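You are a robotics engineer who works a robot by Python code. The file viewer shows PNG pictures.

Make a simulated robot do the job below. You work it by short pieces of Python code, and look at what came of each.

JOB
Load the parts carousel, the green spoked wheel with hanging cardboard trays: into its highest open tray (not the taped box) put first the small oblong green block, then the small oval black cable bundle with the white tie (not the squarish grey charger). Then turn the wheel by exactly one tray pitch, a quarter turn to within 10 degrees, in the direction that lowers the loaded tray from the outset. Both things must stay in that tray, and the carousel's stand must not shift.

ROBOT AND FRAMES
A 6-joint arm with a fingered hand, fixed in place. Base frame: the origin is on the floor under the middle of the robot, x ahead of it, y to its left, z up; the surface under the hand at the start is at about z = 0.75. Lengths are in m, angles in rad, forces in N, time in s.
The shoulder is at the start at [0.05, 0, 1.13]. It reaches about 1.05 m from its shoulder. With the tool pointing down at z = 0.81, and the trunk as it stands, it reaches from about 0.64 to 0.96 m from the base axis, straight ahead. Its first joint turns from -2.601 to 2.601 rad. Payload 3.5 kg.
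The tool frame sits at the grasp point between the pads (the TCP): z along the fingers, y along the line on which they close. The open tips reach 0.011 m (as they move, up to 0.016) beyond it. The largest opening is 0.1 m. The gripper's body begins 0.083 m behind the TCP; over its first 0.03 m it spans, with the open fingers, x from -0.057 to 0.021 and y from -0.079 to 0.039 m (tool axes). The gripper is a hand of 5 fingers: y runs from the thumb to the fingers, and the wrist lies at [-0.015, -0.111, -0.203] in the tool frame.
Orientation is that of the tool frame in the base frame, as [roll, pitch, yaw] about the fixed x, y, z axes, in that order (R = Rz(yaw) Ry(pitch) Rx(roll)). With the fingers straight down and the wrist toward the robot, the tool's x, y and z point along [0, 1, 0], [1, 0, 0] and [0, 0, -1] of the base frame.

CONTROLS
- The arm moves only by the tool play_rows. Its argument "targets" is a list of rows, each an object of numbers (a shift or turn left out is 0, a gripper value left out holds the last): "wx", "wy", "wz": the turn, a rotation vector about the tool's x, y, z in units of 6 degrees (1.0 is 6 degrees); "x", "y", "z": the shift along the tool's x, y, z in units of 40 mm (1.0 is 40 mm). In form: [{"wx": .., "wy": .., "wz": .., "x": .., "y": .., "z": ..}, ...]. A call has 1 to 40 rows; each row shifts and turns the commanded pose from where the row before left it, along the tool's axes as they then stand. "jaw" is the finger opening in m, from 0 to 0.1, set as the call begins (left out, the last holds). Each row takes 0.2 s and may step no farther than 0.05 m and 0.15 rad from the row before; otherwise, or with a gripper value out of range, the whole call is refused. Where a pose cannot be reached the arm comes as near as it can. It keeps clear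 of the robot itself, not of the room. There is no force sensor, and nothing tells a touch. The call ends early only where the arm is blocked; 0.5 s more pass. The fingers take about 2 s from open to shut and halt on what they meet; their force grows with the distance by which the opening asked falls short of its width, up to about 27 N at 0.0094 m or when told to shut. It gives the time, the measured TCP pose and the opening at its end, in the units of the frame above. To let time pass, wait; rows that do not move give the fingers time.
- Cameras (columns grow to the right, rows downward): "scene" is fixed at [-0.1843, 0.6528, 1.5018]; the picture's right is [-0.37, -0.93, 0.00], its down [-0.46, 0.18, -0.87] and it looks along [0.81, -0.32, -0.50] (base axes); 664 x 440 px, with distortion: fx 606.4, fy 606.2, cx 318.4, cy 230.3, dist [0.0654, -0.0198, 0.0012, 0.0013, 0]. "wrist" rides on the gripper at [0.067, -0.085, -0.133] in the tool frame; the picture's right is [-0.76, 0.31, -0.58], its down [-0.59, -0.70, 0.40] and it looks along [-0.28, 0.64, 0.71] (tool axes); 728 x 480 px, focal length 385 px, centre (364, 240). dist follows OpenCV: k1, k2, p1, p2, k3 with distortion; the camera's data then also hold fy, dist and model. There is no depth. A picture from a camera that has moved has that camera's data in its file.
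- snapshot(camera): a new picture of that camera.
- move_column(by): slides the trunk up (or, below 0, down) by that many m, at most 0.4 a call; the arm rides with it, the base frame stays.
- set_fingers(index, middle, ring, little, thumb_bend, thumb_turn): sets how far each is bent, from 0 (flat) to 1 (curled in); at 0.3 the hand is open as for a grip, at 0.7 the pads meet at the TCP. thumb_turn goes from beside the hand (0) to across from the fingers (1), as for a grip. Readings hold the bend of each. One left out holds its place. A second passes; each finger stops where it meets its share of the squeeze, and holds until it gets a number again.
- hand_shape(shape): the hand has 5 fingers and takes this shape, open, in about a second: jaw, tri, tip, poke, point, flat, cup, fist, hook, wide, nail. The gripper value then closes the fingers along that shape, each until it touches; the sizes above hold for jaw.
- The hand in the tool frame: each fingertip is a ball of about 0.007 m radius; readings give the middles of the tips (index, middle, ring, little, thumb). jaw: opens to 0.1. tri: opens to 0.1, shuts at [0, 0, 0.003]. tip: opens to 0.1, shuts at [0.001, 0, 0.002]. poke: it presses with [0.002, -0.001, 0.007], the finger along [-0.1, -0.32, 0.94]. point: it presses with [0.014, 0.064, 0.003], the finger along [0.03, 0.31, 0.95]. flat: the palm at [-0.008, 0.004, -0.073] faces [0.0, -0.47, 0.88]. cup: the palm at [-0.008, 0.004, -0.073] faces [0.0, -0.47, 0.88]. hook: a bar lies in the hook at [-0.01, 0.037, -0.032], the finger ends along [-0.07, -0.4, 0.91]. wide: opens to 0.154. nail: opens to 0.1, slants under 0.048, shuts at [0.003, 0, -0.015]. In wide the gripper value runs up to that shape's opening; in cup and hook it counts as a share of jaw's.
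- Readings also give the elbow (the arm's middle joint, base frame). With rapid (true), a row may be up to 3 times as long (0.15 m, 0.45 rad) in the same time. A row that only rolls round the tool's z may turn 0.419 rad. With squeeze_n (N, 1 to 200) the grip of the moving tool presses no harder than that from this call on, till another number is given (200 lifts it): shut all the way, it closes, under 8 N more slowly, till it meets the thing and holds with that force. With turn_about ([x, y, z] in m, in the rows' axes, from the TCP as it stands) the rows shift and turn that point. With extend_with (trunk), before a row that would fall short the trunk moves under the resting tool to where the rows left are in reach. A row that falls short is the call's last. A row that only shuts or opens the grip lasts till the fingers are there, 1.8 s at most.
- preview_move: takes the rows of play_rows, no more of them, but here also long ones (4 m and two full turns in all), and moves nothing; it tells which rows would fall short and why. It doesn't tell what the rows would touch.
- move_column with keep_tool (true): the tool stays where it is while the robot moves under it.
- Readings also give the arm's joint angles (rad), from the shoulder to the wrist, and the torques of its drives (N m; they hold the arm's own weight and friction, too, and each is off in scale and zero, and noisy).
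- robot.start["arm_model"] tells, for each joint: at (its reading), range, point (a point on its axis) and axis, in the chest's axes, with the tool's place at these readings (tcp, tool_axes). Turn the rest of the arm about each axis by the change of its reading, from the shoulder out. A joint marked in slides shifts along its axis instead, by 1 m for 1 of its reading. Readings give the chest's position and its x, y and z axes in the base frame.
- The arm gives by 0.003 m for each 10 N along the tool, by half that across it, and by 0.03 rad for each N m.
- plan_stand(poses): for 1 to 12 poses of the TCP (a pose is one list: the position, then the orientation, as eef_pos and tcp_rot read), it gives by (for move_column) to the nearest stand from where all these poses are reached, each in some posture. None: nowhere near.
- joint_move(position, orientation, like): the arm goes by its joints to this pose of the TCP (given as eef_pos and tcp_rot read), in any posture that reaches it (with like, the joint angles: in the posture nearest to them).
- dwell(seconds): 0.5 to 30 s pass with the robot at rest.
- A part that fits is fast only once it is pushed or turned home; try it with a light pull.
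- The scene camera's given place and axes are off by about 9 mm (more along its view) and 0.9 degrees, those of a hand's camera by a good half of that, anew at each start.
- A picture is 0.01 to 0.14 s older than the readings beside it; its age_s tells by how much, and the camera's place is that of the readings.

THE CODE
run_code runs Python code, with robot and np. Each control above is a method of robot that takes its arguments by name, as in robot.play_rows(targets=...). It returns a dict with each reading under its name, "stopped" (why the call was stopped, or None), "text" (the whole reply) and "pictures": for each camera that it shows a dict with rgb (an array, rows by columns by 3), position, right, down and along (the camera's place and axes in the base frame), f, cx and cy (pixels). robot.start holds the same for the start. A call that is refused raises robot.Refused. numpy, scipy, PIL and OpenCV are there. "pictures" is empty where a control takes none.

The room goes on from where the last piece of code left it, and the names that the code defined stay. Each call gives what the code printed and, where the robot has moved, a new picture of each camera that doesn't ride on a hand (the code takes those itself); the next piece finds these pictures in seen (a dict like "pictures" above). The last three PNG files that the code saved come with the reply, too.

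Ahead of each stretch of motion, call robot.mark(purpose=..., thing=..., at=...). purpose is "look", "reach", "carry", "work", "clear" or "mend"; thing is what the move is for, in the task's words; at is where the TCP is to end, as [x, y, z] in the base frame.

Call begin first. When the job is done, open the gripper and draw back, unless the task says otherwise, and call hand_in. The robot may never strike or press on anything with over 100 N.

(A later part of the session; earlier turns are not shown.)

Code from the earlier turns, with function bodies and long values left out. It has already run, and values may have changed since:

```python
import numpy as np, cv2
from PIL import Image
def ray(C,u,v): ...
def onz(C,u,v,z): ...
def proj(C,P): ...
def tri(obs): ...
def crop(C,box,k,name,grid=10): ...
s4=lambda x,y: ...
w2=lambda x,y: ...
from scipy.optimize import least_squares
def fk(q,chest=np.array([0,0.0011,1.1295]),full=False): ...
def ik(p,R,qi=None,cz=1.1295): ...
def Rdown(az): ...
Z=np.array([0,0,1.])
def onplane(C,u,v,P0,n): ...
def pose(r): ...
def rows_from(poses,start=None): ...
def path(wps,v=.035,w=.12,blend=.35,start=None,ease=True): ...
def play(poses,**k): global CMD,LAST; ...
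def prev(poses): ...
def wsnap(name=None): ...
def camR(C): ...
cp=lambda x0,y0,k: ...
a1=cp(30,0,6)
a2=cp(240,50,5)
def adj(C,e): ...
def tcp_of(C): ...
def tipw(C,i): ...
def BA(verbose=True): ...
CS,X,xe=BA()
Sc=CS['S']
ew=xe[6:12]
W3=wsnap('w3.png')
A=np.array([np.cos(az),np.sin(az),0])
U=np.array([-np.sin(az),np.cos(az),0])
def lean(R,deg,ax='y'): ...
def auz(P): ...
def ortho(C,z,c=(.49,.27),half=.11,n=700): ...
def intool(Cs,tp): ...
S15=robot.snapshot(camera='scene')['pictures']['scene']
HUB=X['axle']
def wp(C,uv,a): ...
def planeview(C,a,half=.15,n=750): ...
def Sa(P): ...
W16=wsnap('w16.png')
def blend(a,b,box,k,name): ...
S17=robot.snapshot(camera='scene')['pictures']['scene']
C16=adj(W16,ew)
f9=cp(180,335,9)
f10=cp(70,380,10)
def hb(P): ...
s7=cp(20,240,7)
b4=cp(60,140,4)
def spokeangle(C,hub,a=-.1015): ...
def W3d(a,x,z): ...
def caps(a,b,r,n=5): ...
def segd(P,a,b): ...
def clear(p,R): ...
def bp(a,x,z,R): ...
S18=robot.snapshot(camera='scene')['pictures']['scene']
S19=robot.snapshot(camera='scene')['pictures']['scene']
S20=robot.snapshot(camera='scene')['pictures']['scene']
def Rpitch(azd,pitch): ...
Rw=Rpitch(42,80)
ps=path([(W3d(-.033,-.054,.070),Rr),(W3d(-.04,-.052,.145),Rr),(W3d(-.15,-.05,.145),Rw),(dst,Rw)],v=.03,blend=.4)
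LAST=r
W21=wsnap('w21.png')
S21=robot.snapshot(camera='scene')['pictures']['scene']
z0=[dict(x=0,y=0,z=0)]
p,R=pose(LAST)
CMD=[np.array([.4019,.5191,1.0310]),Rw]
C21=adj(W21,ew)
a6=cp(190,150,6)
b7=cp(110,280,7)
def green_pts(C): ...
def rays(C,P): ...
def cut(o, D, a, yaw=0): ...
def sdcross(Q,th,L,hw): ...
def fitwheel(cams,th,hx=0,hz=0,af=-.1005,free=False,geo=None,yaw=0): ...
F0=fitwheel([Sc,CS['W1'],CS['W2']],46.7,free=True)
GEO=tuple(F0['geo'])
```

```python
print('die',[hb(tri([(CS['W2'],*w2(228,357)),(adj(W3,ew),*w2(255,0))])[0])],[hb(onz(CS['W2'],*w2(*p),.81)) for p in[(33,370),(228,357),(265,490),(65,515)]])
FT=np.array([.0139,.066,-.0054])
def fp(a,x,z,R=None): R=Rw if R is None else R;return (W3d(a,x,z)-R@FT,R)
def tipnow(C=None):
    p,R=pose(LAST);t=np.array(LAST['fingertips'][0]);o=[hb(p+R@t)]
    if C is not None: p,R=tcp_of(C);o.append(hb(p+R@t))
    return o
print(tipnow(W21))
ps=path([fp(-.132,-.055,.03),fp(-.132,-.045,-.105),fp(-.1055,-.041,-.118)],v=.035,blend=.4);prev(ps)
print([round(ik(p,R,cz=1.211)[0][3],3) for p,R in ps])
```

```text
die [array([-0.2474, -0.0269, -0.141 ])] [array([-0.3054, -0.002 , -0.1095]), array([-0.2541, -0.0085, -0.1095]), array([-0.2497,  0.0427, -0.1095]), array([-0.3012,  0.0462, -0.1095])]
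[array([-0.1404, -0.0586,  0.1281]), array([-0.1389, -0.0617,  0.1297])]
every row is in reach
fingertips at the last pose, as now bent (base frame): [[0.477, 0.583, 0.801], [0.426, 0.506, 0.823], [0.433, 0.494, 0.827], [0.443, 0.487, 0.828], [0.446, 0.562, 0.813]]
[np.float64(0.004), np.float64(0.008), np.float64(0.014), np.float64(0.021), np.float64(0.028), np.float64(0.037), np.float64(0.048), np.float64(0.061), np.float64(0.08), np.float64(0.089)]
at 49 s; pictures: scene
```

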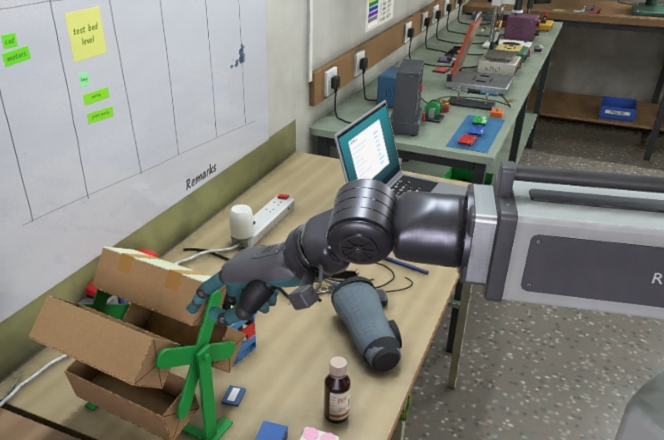

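```python
robot.mark(purpose='mend',thing="carousel's stand",at=fp(-.1055,-.020,-.118)[0].tolist())
ps=path([fp(-.127,-.055,.03),fp(-.125,-.046,-.105),fp(-.1055,-.040,-.118)],v=.035,blend=.4)
r=play(ps)
W22=wsnap('w22.png');S22=robot.snapshot(camera='scene')['pictures']['scene'];crop(S22,(140,300,320,440),7,'a.png');print(tipnow(W22),r['fingertips'])
```

```text
t 51.9 stopped None pos [0.4392 0.5284 0.7825] err [-0.0006 -0.0009 -0.0022] [-0.002  0.001  0.001] open 0.0001 q [-0.96, 1.122, 0.0, 0.087, -0.489, -0.356, 0.62] chest [-0.0021, 0.0016, 1.2113]
[array([-0.1103, -0.0405, -0.1239]), array([-0.1109, -0.042 , -0.1222])] [[0.0146, 0.0617, -0.0025], [-0.0089, -0.0186, -0.0446], [-0.0236, -0.0215, -0.0499], [-0.0339, -0.02, -0.0551], [0.0171, 0.0294, -0.0239]]
at 52 s; pictures: scene, w22.png, a.png
```

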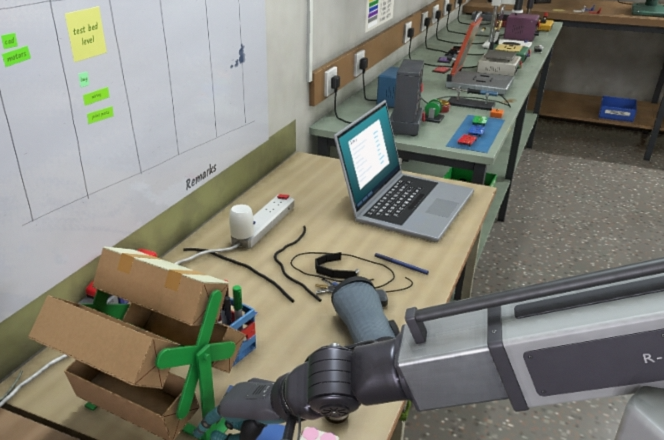

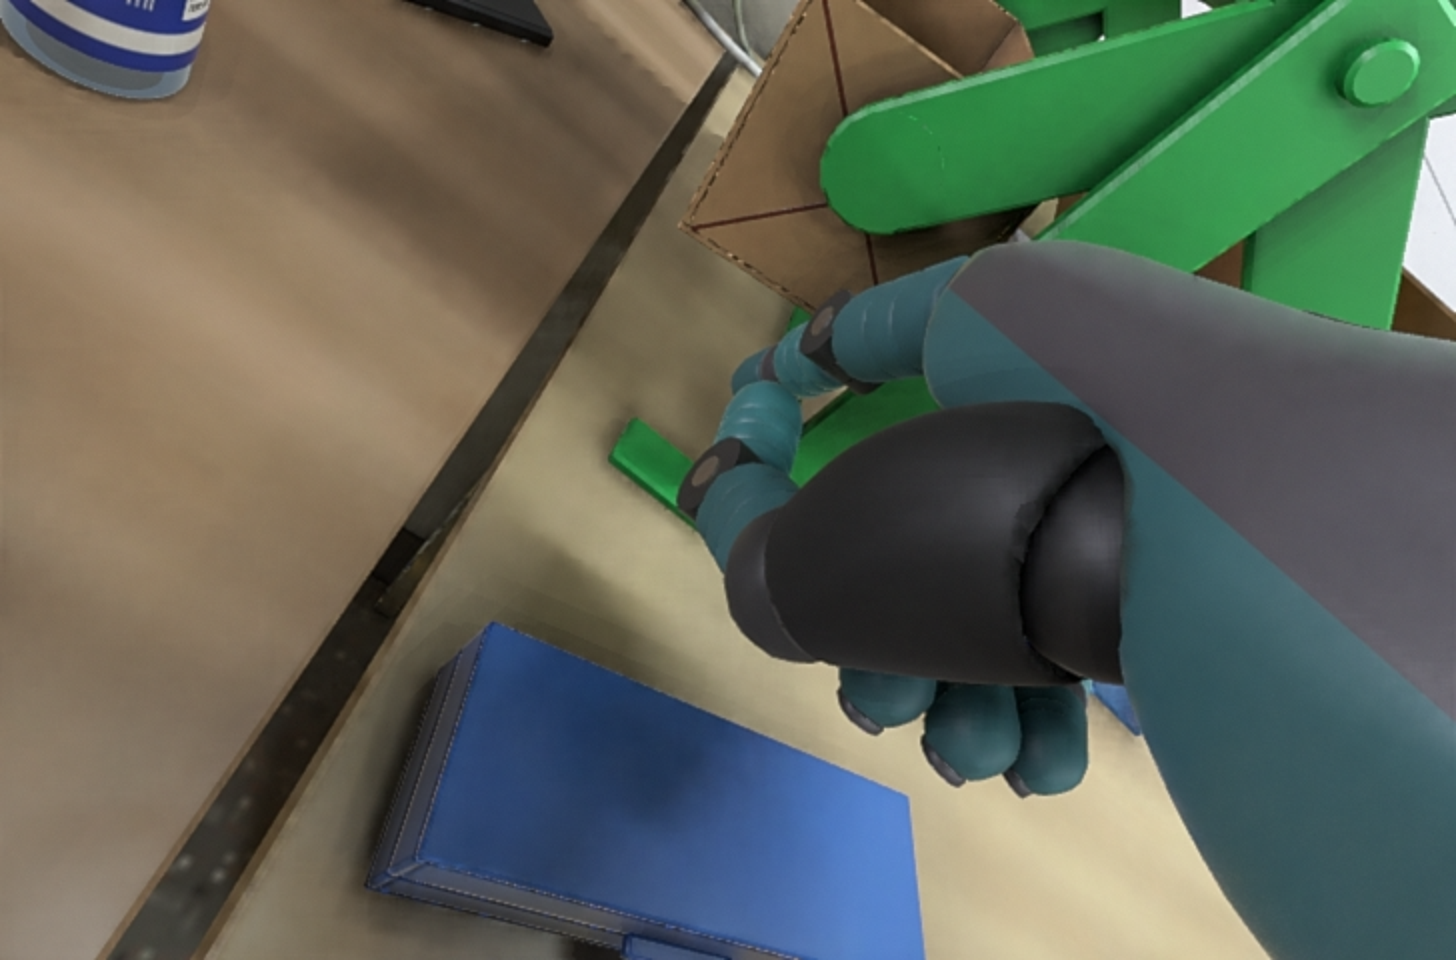

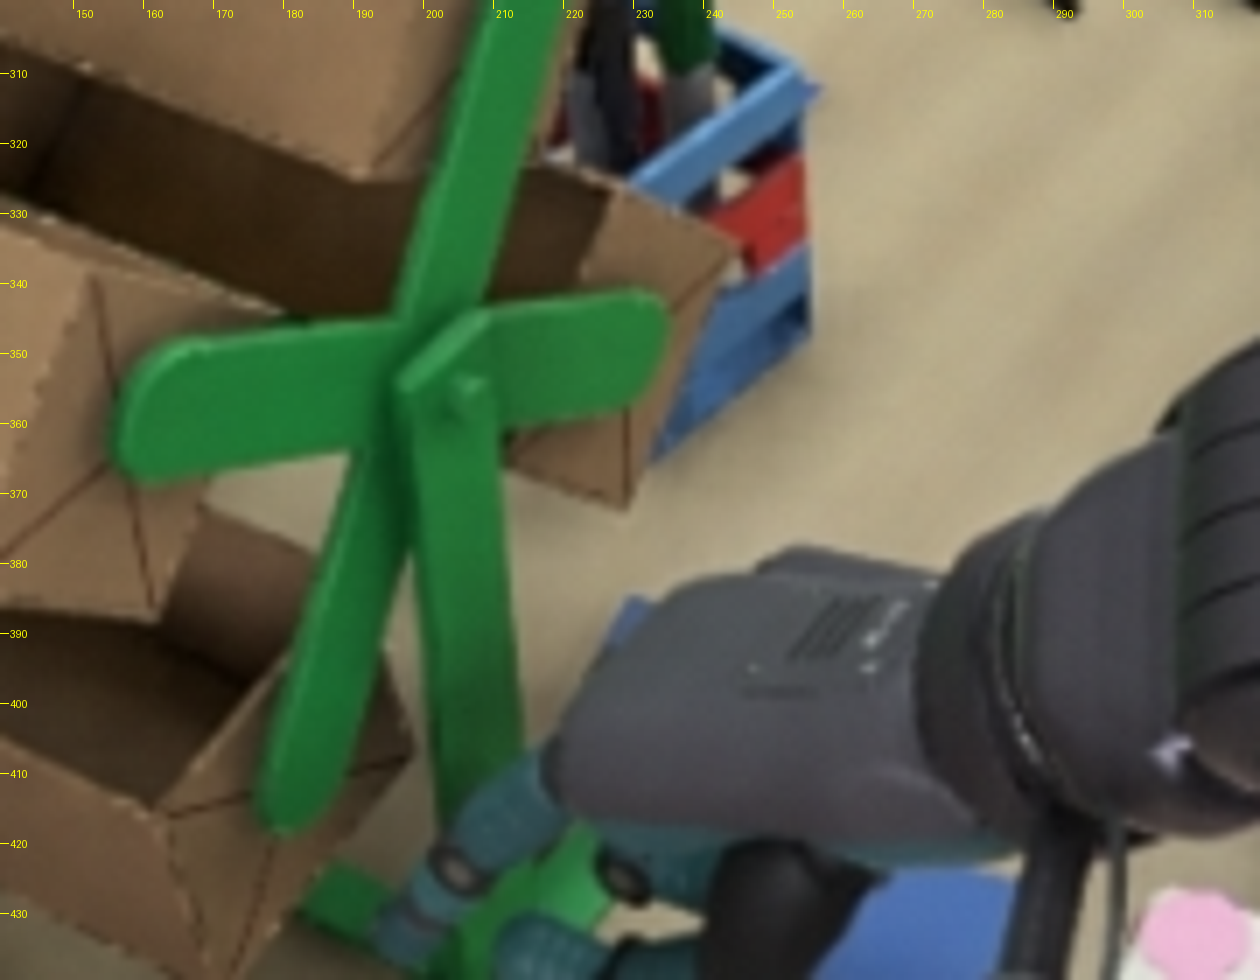

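```python
FT=np.array([.0146,.0617,-.0025]);C22=adj(W22,ew)
print(fitwheel([C22],57,hx=-.0105,hz=.0015,geo=GEO,yaw=-.033));print([hb(onz(C22,*w2(*p),.7545)) for p in[(608,457),(637,416)]])
print('cmd tip',hb(CMD[0]+CMD[1]@FT))
ps=path([fp(-.1035,-.037,-.120)],v=.005,ease=False)
ps+=path([fp(-.1035,-.0210,-.120)],v=.003,start=ps[-1])
r=play(ps)
W23=wsnap('w23.png');S23=robot.snapshot(camera='scene')['pictures']['scene'];print(tipnow(W23),r['fingertips'][0])
C23=adj(W23,ew);print(fitwheel([C23],57,hx=-.002,hz=.0015,geo=GEO));print(fitwheel([Sa(S23)],57,hx=-.0,hz=.0015,geo=GEO))
blend(S15,S23,(180,335,245,440),9,'a.png');blend(S15,S23,(70,380,120,420),10,'b.png')
```

```text
{'th': np.float64(59.5), 'hub': array([-0.0116,  0.0008]), 'af': np.float64(-0.1005), 'geo': array([0.0039, 0.0813, 0.0131]), 'rms': np.float64(0.58), 'n': [352]}
[array([-0.1189, -0.056 , -0.165 ]), array([-0.0973, -0.0542, -0.165 ])]
cmd tip [-0.1092 -0.0407 -0.1216]
t 54.3 stopped None pos [0.457  0.5184 0.7865] err [-0.0003 -0.0001  0.0002] [-0.002  0.001  0.001] open 0.0932 q [-0.922, 1.127, 0.0, 0.089, -0.414, -0.346, 0.52] chest [-0.0021, 0.0016, 1.2113]
[array([-0.1044, -0.0202, -0.1184]), array([-0.1037, -0.0223, -0.1185])] [0.0136, 0.0613, -0.0041]
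{'th': np.float64(58.7), 'hub': array([-0.0023,  0.0001]), 'af': np.float64(-0.1005), 'geo': array([0.0039, 0.0813, 0.0131]), 'rms': np.float64(0.5), 'n': [383]}
{'th': np.float64(58.15), 'hub': array([ 0.0019, -0.0005]), 'af': np.float64(-0.1005), 'geo': array([0.0039, 0.0813, 0.0131]), 'rms': np.float64(0.87), 'n': [287]}
at 54 s; pictures: scene, w23.png, a.png, b.png
```

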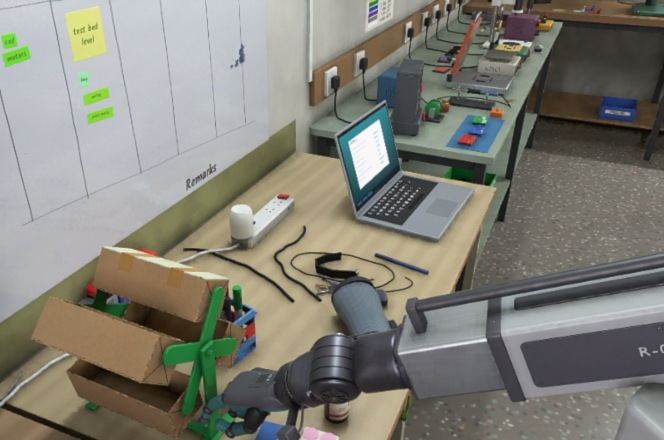

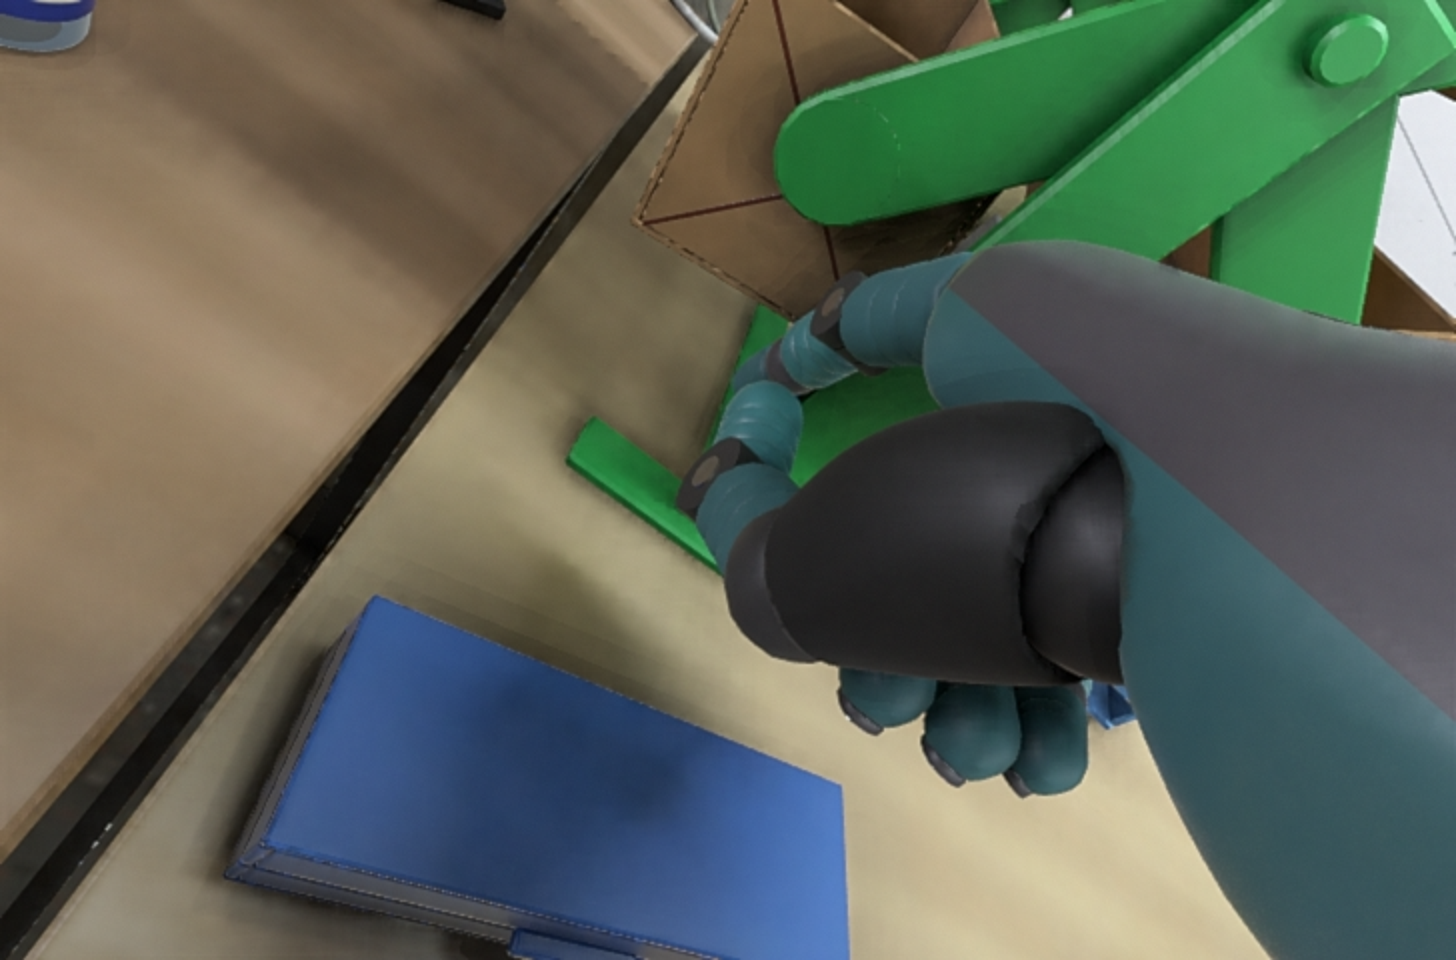

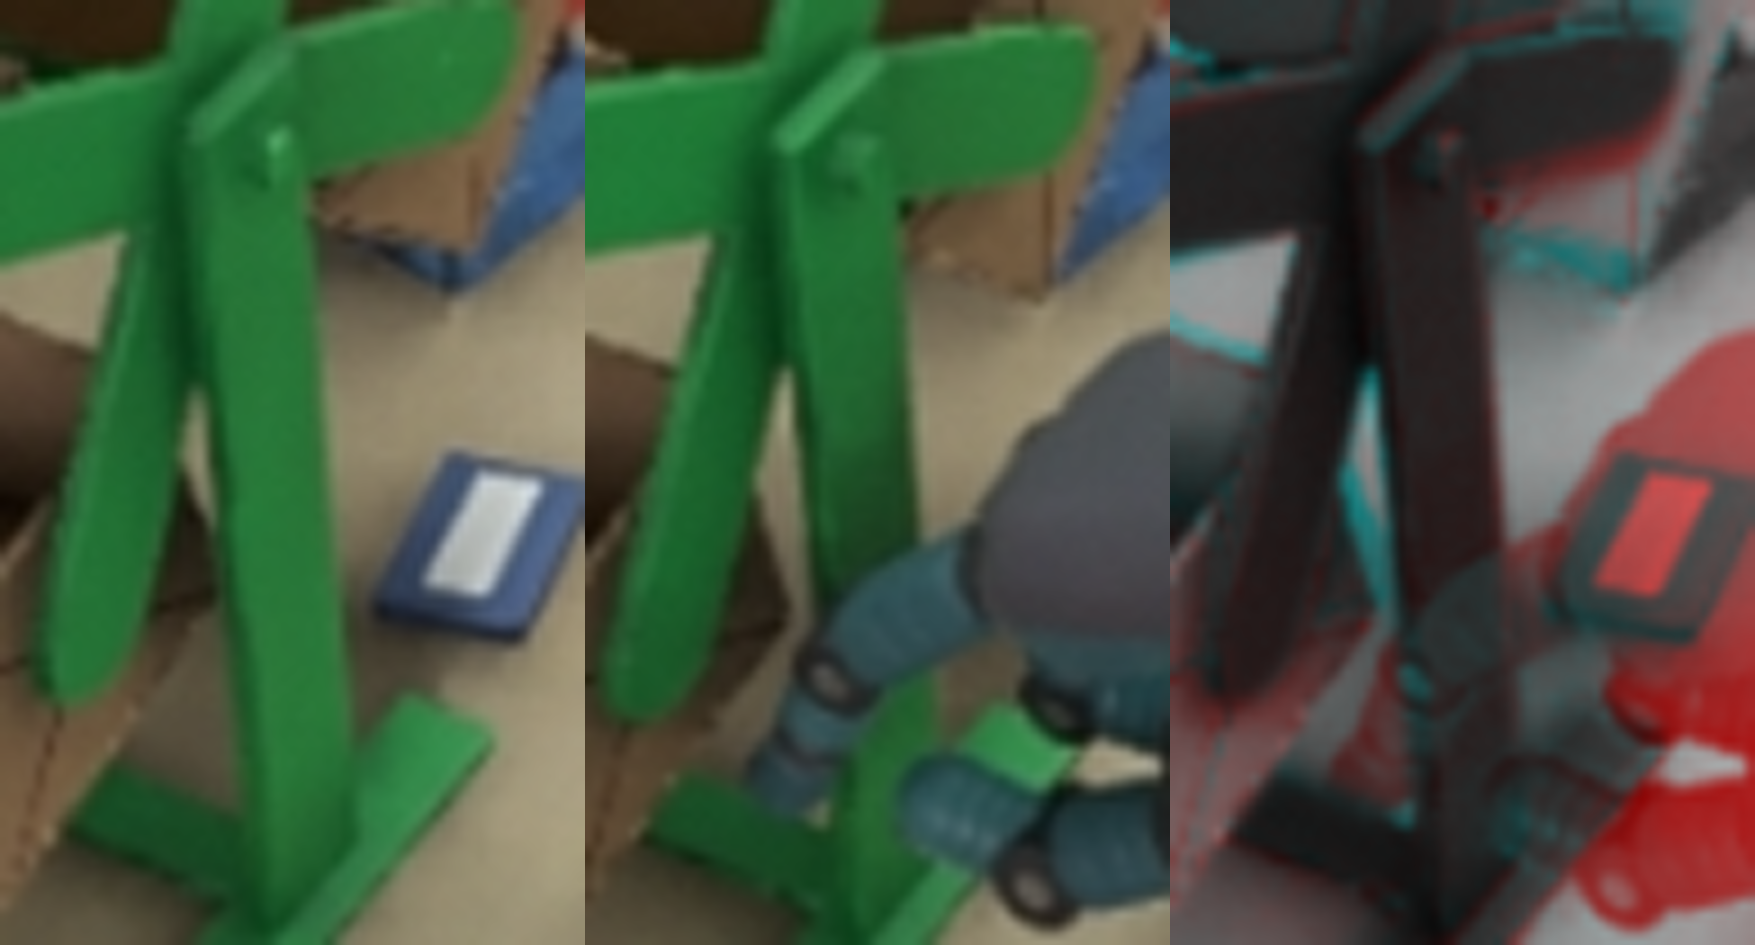

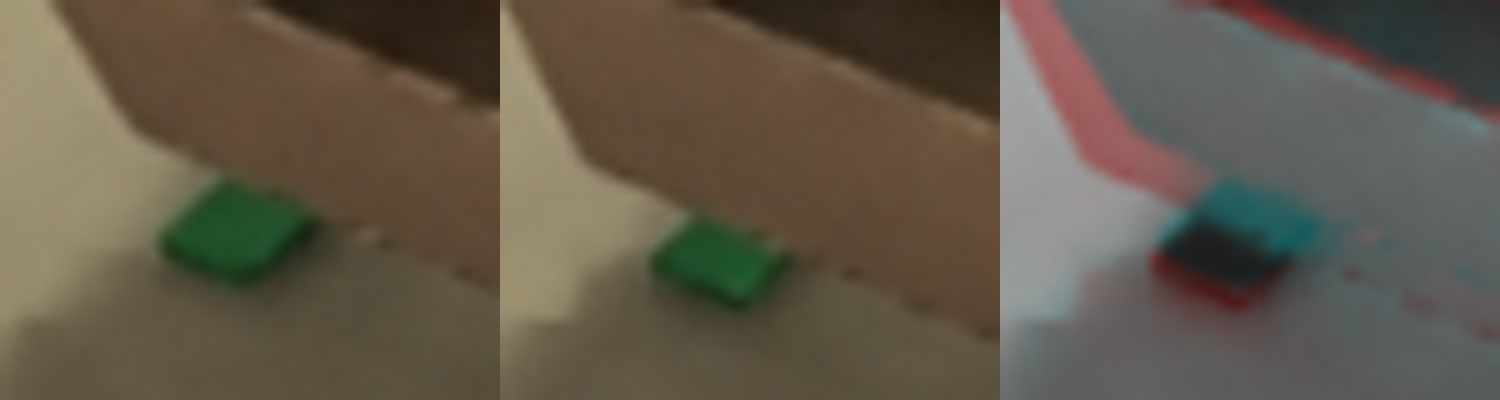

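```python
for nm,P,hx,yw in(('S17',S17,-.008,-.033),('S18',S18,-.008,-.033),('S19',S19,-.008,-.033),('S20',S20,-.008,-.033),('S21',S21,-.008,-.033),('S22',S22,-.008,-.033),('S23',S23,0,.012)):
    f=fitwheel([Sa(P)],57,hx=hx,geo=GEO,yaw=yw);print(nm,f['th'],f['hub'],f['rms'])
print('far foot',auz(onz(Sc,*f10(151,262),.7545))-auz(onz(Sc,*f10(160,240),.7545)),auz(onz(Sc,*f10(238,303),.7545))-auz(onz(Sc,*f10(238,278),.7545)))
print('near foot',auz(onz(Sc,*f9(995-585,702),.7545))-auz(onz(Sc,*f9(408,692),.7545)))
print([hb(onz(C23,*w2(*p),.7545)) for p in[(566,457),(594,416)]])
print(fitwheel([Sa(S23),C23],58,hx=0,hz=.0015,geo=GEO,free=True,yaw=.012))
```

```text
S17 57.09 [-0.0064 -0.0011] 0.76
S18 57.01 [-0.0064 -0.0011] 0.78
S19 57.03 [-0.0064 -0.001 ] 0.79
S20 57.52 [-0.0065 -0.001 ] 0.77
S21 57.48 [-0.0064 -0.0009] 0.81
S22 57.45 [-0.0065 -0.001 ] 0.78
S23 57.62 [ 0.0018 -0.0005] 0.76
far foot [-0.0023  0.0042  0.    ] [-0.004  0.004  0.   ]
near foot [-0.0017  0.0018  0.    ]
[array([-0.1184, -0.0464, -0.165 ]), array([-0.0986, -0.0457, -0.165 ])]
{'th': np.float64(57.15), 'hub': array([-0.    ,  0.0003]), 'af': np.float64(-0.1008), 'geo': array([0.0028, 0.0819, 0.0135]), 'rms': np.float64(0.68), 'n': [278, 377]}
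at 54 s; pictures: none, as the robot has not moved
```

```python
FT=np.array([.0141,.0615,-.0033])
c=hb(CMD[0]+CMD[1]@FT);print(c)
r=play(path([fp(c[0],c[1]+.002,c[2])],v=.002)+[fp(c[0],c[1]+.002,c[2])])
robot.mark(purpose='reach',thing="carousel's wheel",at=fp(-.1055,-.053,.071)[0].tolist())
ps=path([fp(-.106,-.034,-.118),fp(-.127,-.042,-.095),fp(-.125,-.05,.082),fp(-.1075,-.053,.072)],v=.03,blend=.4);prev(ps)
print(np.array([hb(p+R@FT) for p,R in ps]))
r=play(ps)
W24=wsnap('w24.png');S24=robot.snapshot(camera='scene')['pictures']['scene'];print(tipnow(W24),r['fingertips'][0])
C24=adj(W24,ew);print(fitwheel([Sa(S24)],57,hx=.002,hz=.0015,geo=GEO,yaw=.02));print(fitwheel([C24],57,hx=.002,hz=.0015,geo=GEO,af=-.1023,yaw=.02))
blend(S15,S24,(180,335,245,440),9,'a.png');crop(S24,(130,280,250,390),10,'b.png')
```

```text
[-0.1038 -0.0205 -0.1192]
t 55.3 stopped None pos [0.4578 0.5178 0.7853] err [-0.0008  0.0008 -0.001 ] [-0.002  0.001  0.001] open 0.0932 q [-0.918, 1.126, 0.0, 0.089, -0.408, -0.342, 0.513] chest [-0.0021, 0.0016, 1.2113]
every row is in reach
fingertips at the last pose, as now bent (base frame): [[0.469, 0.591, 0.991], [0.42, 0.516, 1.018], [0.426, 0.503, 1.023], [0.434, 0.496, 1.028], [0.44, 0.571, 1.006]]
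[[-0.1056 -0.03   -0.1182]
 [-0.1182 -0.0386 -0.1047]
 [-0.1269 -0.0426 -0.0822]
 [-0.1266 -0.0438 -0.0558]
 [-0.1263 -0.045  -0.0295]
 [-0.126  -0.0462 -0.0031]
 [-0.1257 -0.0473  0.0233]
 [-0.1254 -0.0485  0.0496]
 [-0.1249 -0.0497  0.0758]
 [-0.1143 -0.0518  0.0759]
 [-0.1075 -0.053   0.072 ]]
t 58.1 stopped None pos [0.4332 0.5407 0.9772] err [ 0.0005  0.0005 -0.0003] [-0.003  0.    -0.001] open 0.0932 q [-0.981, 1.47, 0.0, 0.04, -0.286, -0.688, 0.396] chest [-0.0021, 0.0016, 1.2113]
[array([-0.1062, -0.0528,  0.0718]), array([-0.1059, -0.0545,  0.0729])] [0.0138, 0.0621, -0.0035]
{'th': np.float64(57.99), 'hub': array([ 0.0045, -0.0007]), 'af': np.float64(-0.1005), 'geo': array([0.0039, 0.0813, 0.0131]), 'rms': np.float64(0.8), 'n': [183]}
{'th': np.float64(57.76), 'hub': array([-0.0008,  0.0028]), 'af': np.float64(-0.1023), 'geo': array([0.0039, 0.0813, 0.0131]), 'rms': np.float64(0.44), 'n': [427]}
at 58 s; pictures: scene, w24.png, a.png, b.png
```

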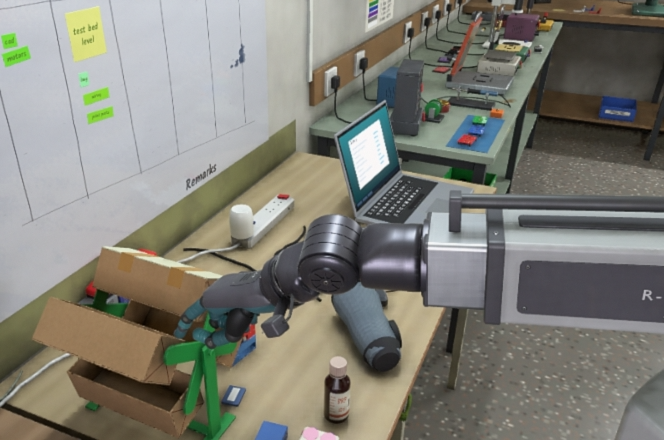

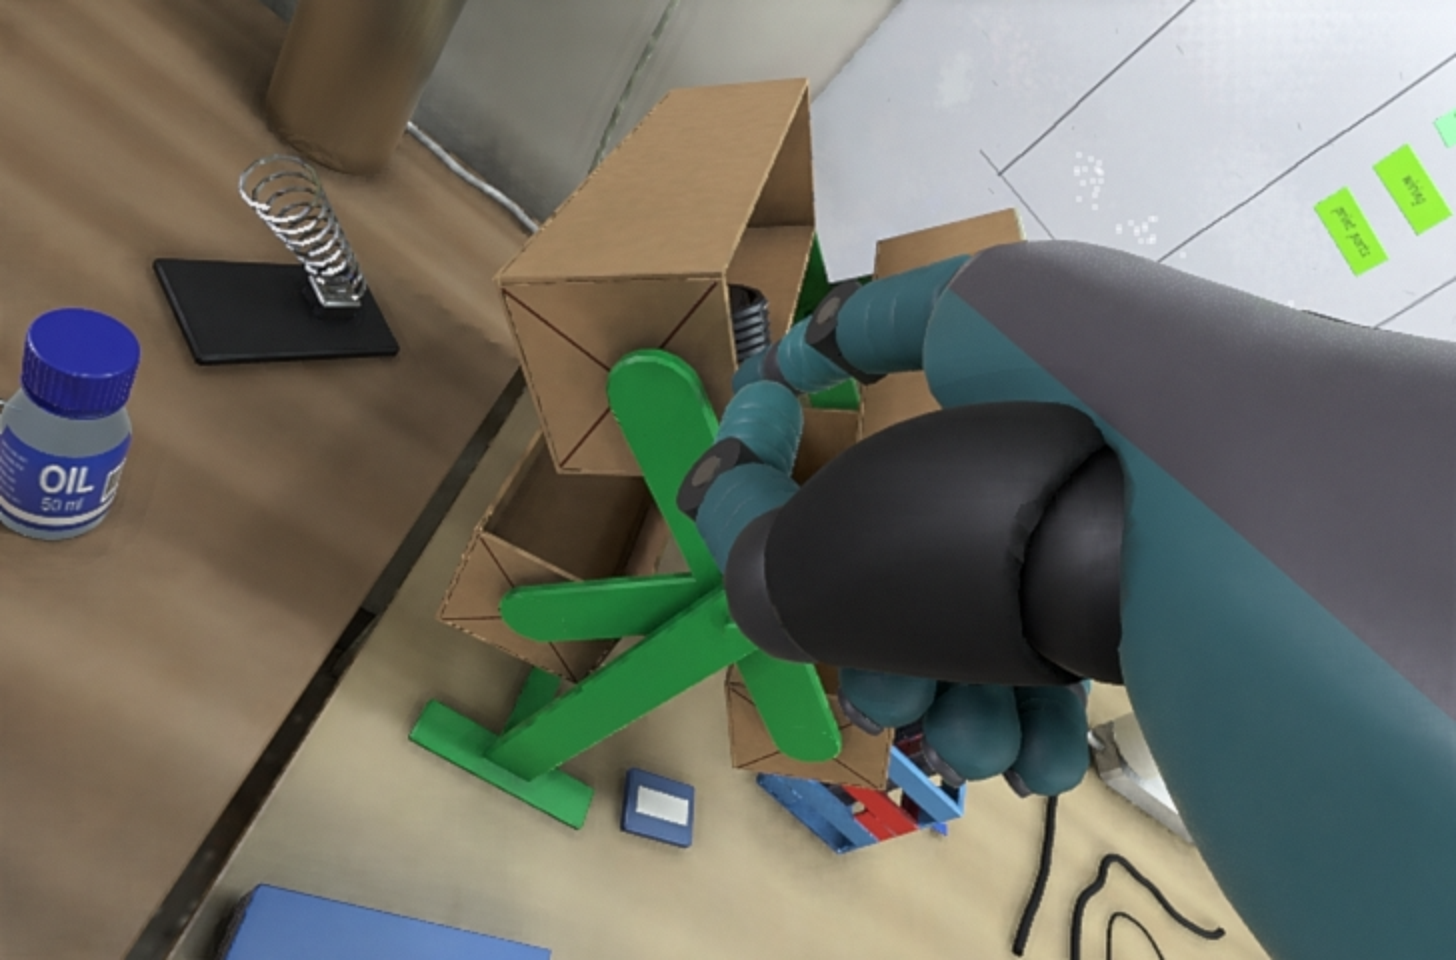

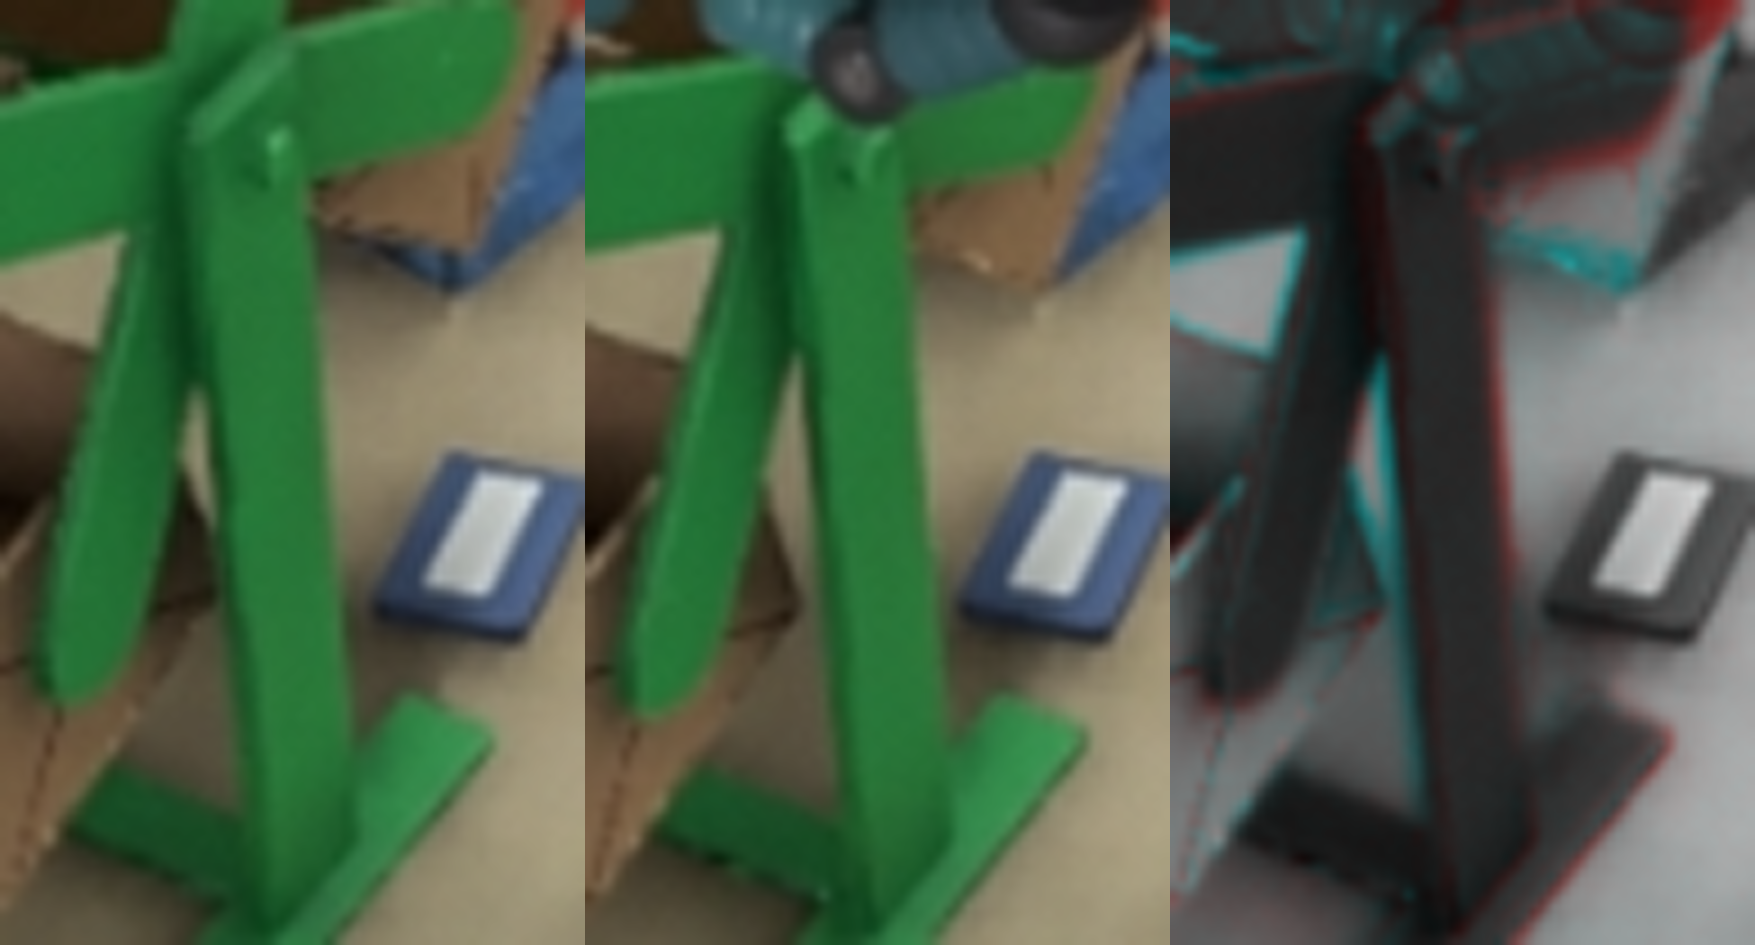

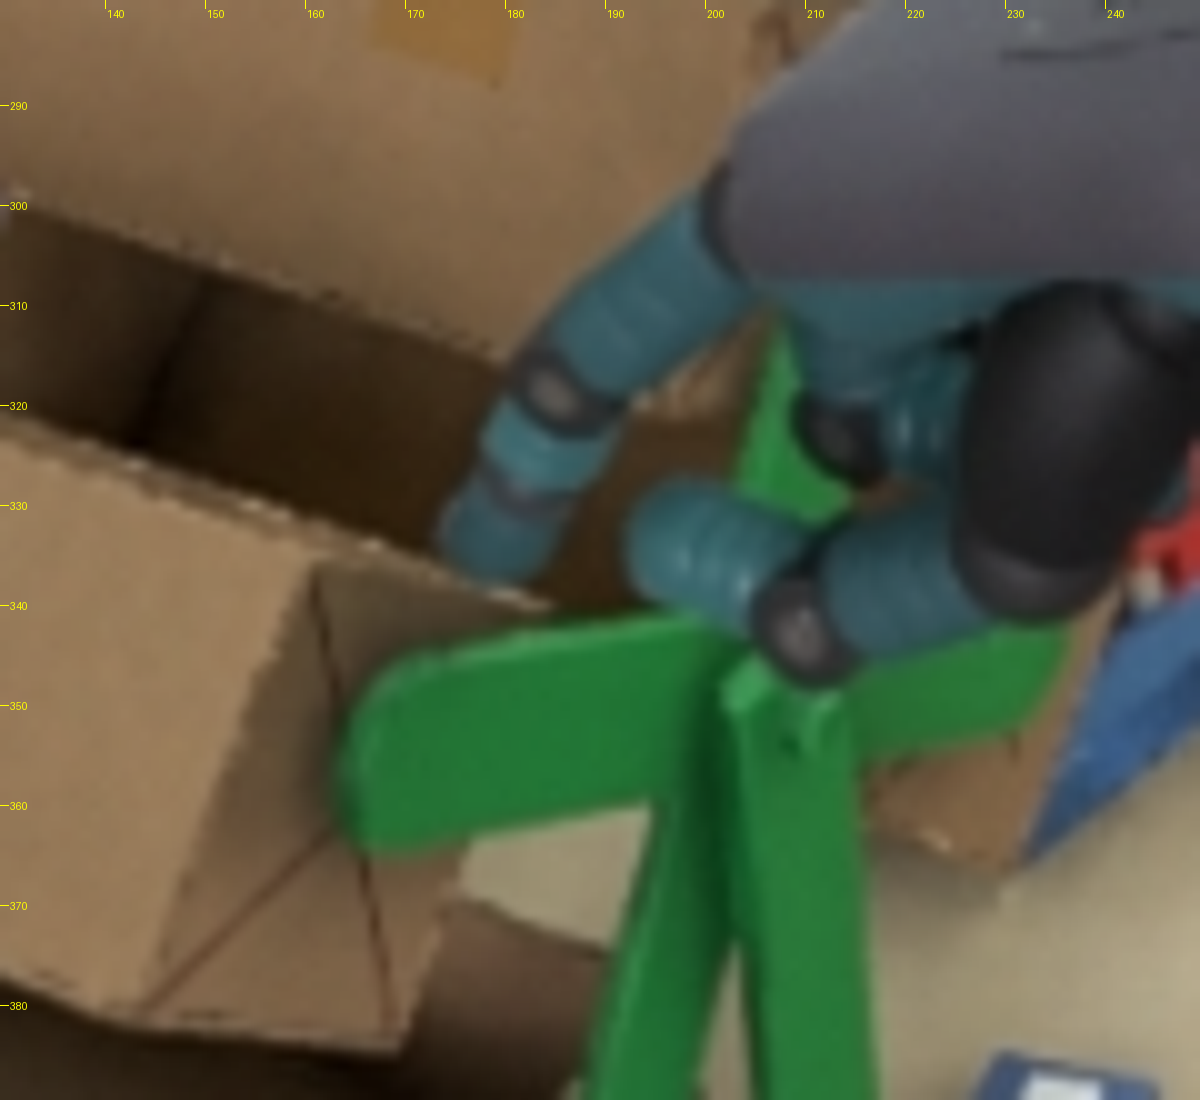

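```python
s10=cp(130,280,10)
for t in tipnow(W24): print(proj(Sc,W3d(*t)))
print('seen',s10(490,535),hb(onplane(Sc,*s10(490,535),W3d(0,-.0535,0),U)),hb(onz(Sc,*s10(490,535),HUB[2]+.0723)))
w24=lambda x,y:w2(x,y)
print('tray TL',tri([(C24,*w2(727,274)),(Sc,*s10(312,552))])[0],[hb(onplane(Sc,*s10(312,552),W3d(a,0,0),A)) for a in(-.0935,-.0955)],[hb(onplane(C24,*w2(727,274),W3d(a,0,0),A)) for a in(-.0935,-.0955)])
from scipy.interpolate import PchipInterpolator
sfun=PchipInterpolator([140,147.6,165,180,195,205,215,231,240],[.080,.078,.0705,.0645,.0605,.0625,.068,.078,.080])
HX,HZ=.0018,.0019
def tipat(th,a=-.1058):
    t=np.radians(th);s=float(sfun(th));x=HX+s*np.cos(t)+.0198*np.sin(t);z=HZ+s*np.sin(t)-.0198*np.cos(t)
    return a,x,z
for th in range(145,236,10): print(th,np.round(tipat(th),4))
prev([fp(*tipat(th)) for th in range(145,236,10)])
```

```text
[[178.1429 333.3304]]
[[176.9998 333.3737]]
seen (178.5, 333.0) [-0.1075 -0.0535  0.0734] [-0.1065 -0.0524  0.0723]
tray TL [0.4574 0.6142 1.0048] [array([-0.0935, -0.0713,  0.0782]), array([-0.0955, -0.0733,  0.0805])] [array([-0.0935, -0.0764,  0.0826]), array([-0.0955, -0.0767,  0.0836])]
145 [-0.1058 -0.0514  0.0633]
155 [-0.1058 -0.0579  0.0516]
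165 [-0.1058 -0.0612  0.0393]
175 [-0.1058 -0.0625  0.0274]
185 [-0.1058 -0.0624  0.0162]
195 [-0.1058 -0.0618  0.0054]
205 [-0.1058 -0.0632 -0.0066]
215 [-0.1058 -0.0653 -0.0209]
225 [-0.1058 -0.0652 -0.0371]
235 [-0.1058 -0.0598 -0.0516]
every row is in reach
fingertips at the last pose, as now bent (base frame): [[0.466, 0.597, 0.867], [0.416, 0.522, 0.895], [0.423, 0.509, 0.899], [0.431, 0.502, 0.904], [0.437, 0.577, 0.882]]
at 58 s; pictures: scene
```

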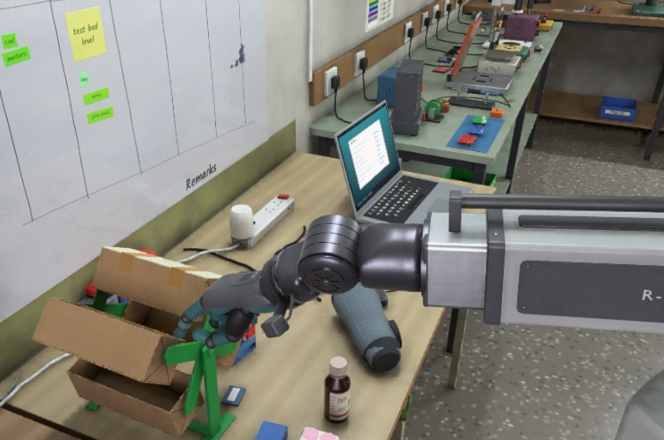

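```python
AT=-.1053
robot.mark(purpose='work',thing="carousel's wheel",at=fp(*tipat(230.5,AT))[0].tolist())
def stage(t0,t1,pre=[],step=2.5):
    n=int(np.ceil((t1-t0)/step));return play(pre+[fp(*tipat(t,AT)) for t in np.linspace(t0,t1,n+1)[1:]])
def check(th,ref):
    Wk=wsnap('w.png');Sk=robot.snapshot(camera='scene')['pictures']['scene']
    print('tip',tipnow(Wk),LAST['fingertips'][0],LAST['joint torques'])
    for nm,C,af in(('scene',Sa(Sk),-.1025),('wrist',adj(Wk,ew),-.1025)):
        best=min((fitwheel([C],th-90+d,hx=HX,hz=HZ,geo=GEO,af=af,yaw=.02) for d in(-4,0,4)),key=lambda f:f['rms']/f['n'][0]);print(nm,round(best['th']-46.8,1),best['hub'],best['rms'],best['n'])
    blend(ref,Sk,(175,335,245,440),8,'a.png');crop(Sk,(20,230,280,440),5,'b.png');return Wk,Sk
r=stage(146,167,pre=[fp(AT,-.0525,.067),fp(*tipat(146,AT))])
W25,S25=check(167,S24)
```

```text
t 60.6 stopped None pos [0.4291 0.5475 0.9415] err [ 0.0005 -0.0005 -0.0009] [-0.003 -0.001  0.002] open 0.0932 q [-0.998, 1.403, 0.0, 0.049, -0.33, -0.627, 0.454] chest [-0.0022, 0.0017, 1.2113]
tip [array([-0.1053, -0.0613,  0.0368]), array([-0.1055, -0.0637,  0.0385])] [0.0143, 0.0617, -0.0042] [1.68, 15.77, -0.71, -4.63, -0.11, 0.8, 0.11]
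scene 29.4 [0.0016 0.0015] 0.76 [162]
wrist 29.7 [-0.0004  0.0028] 0.36 [206]
at 61 s; pictures: scene, w.png, a.png, b.png
```

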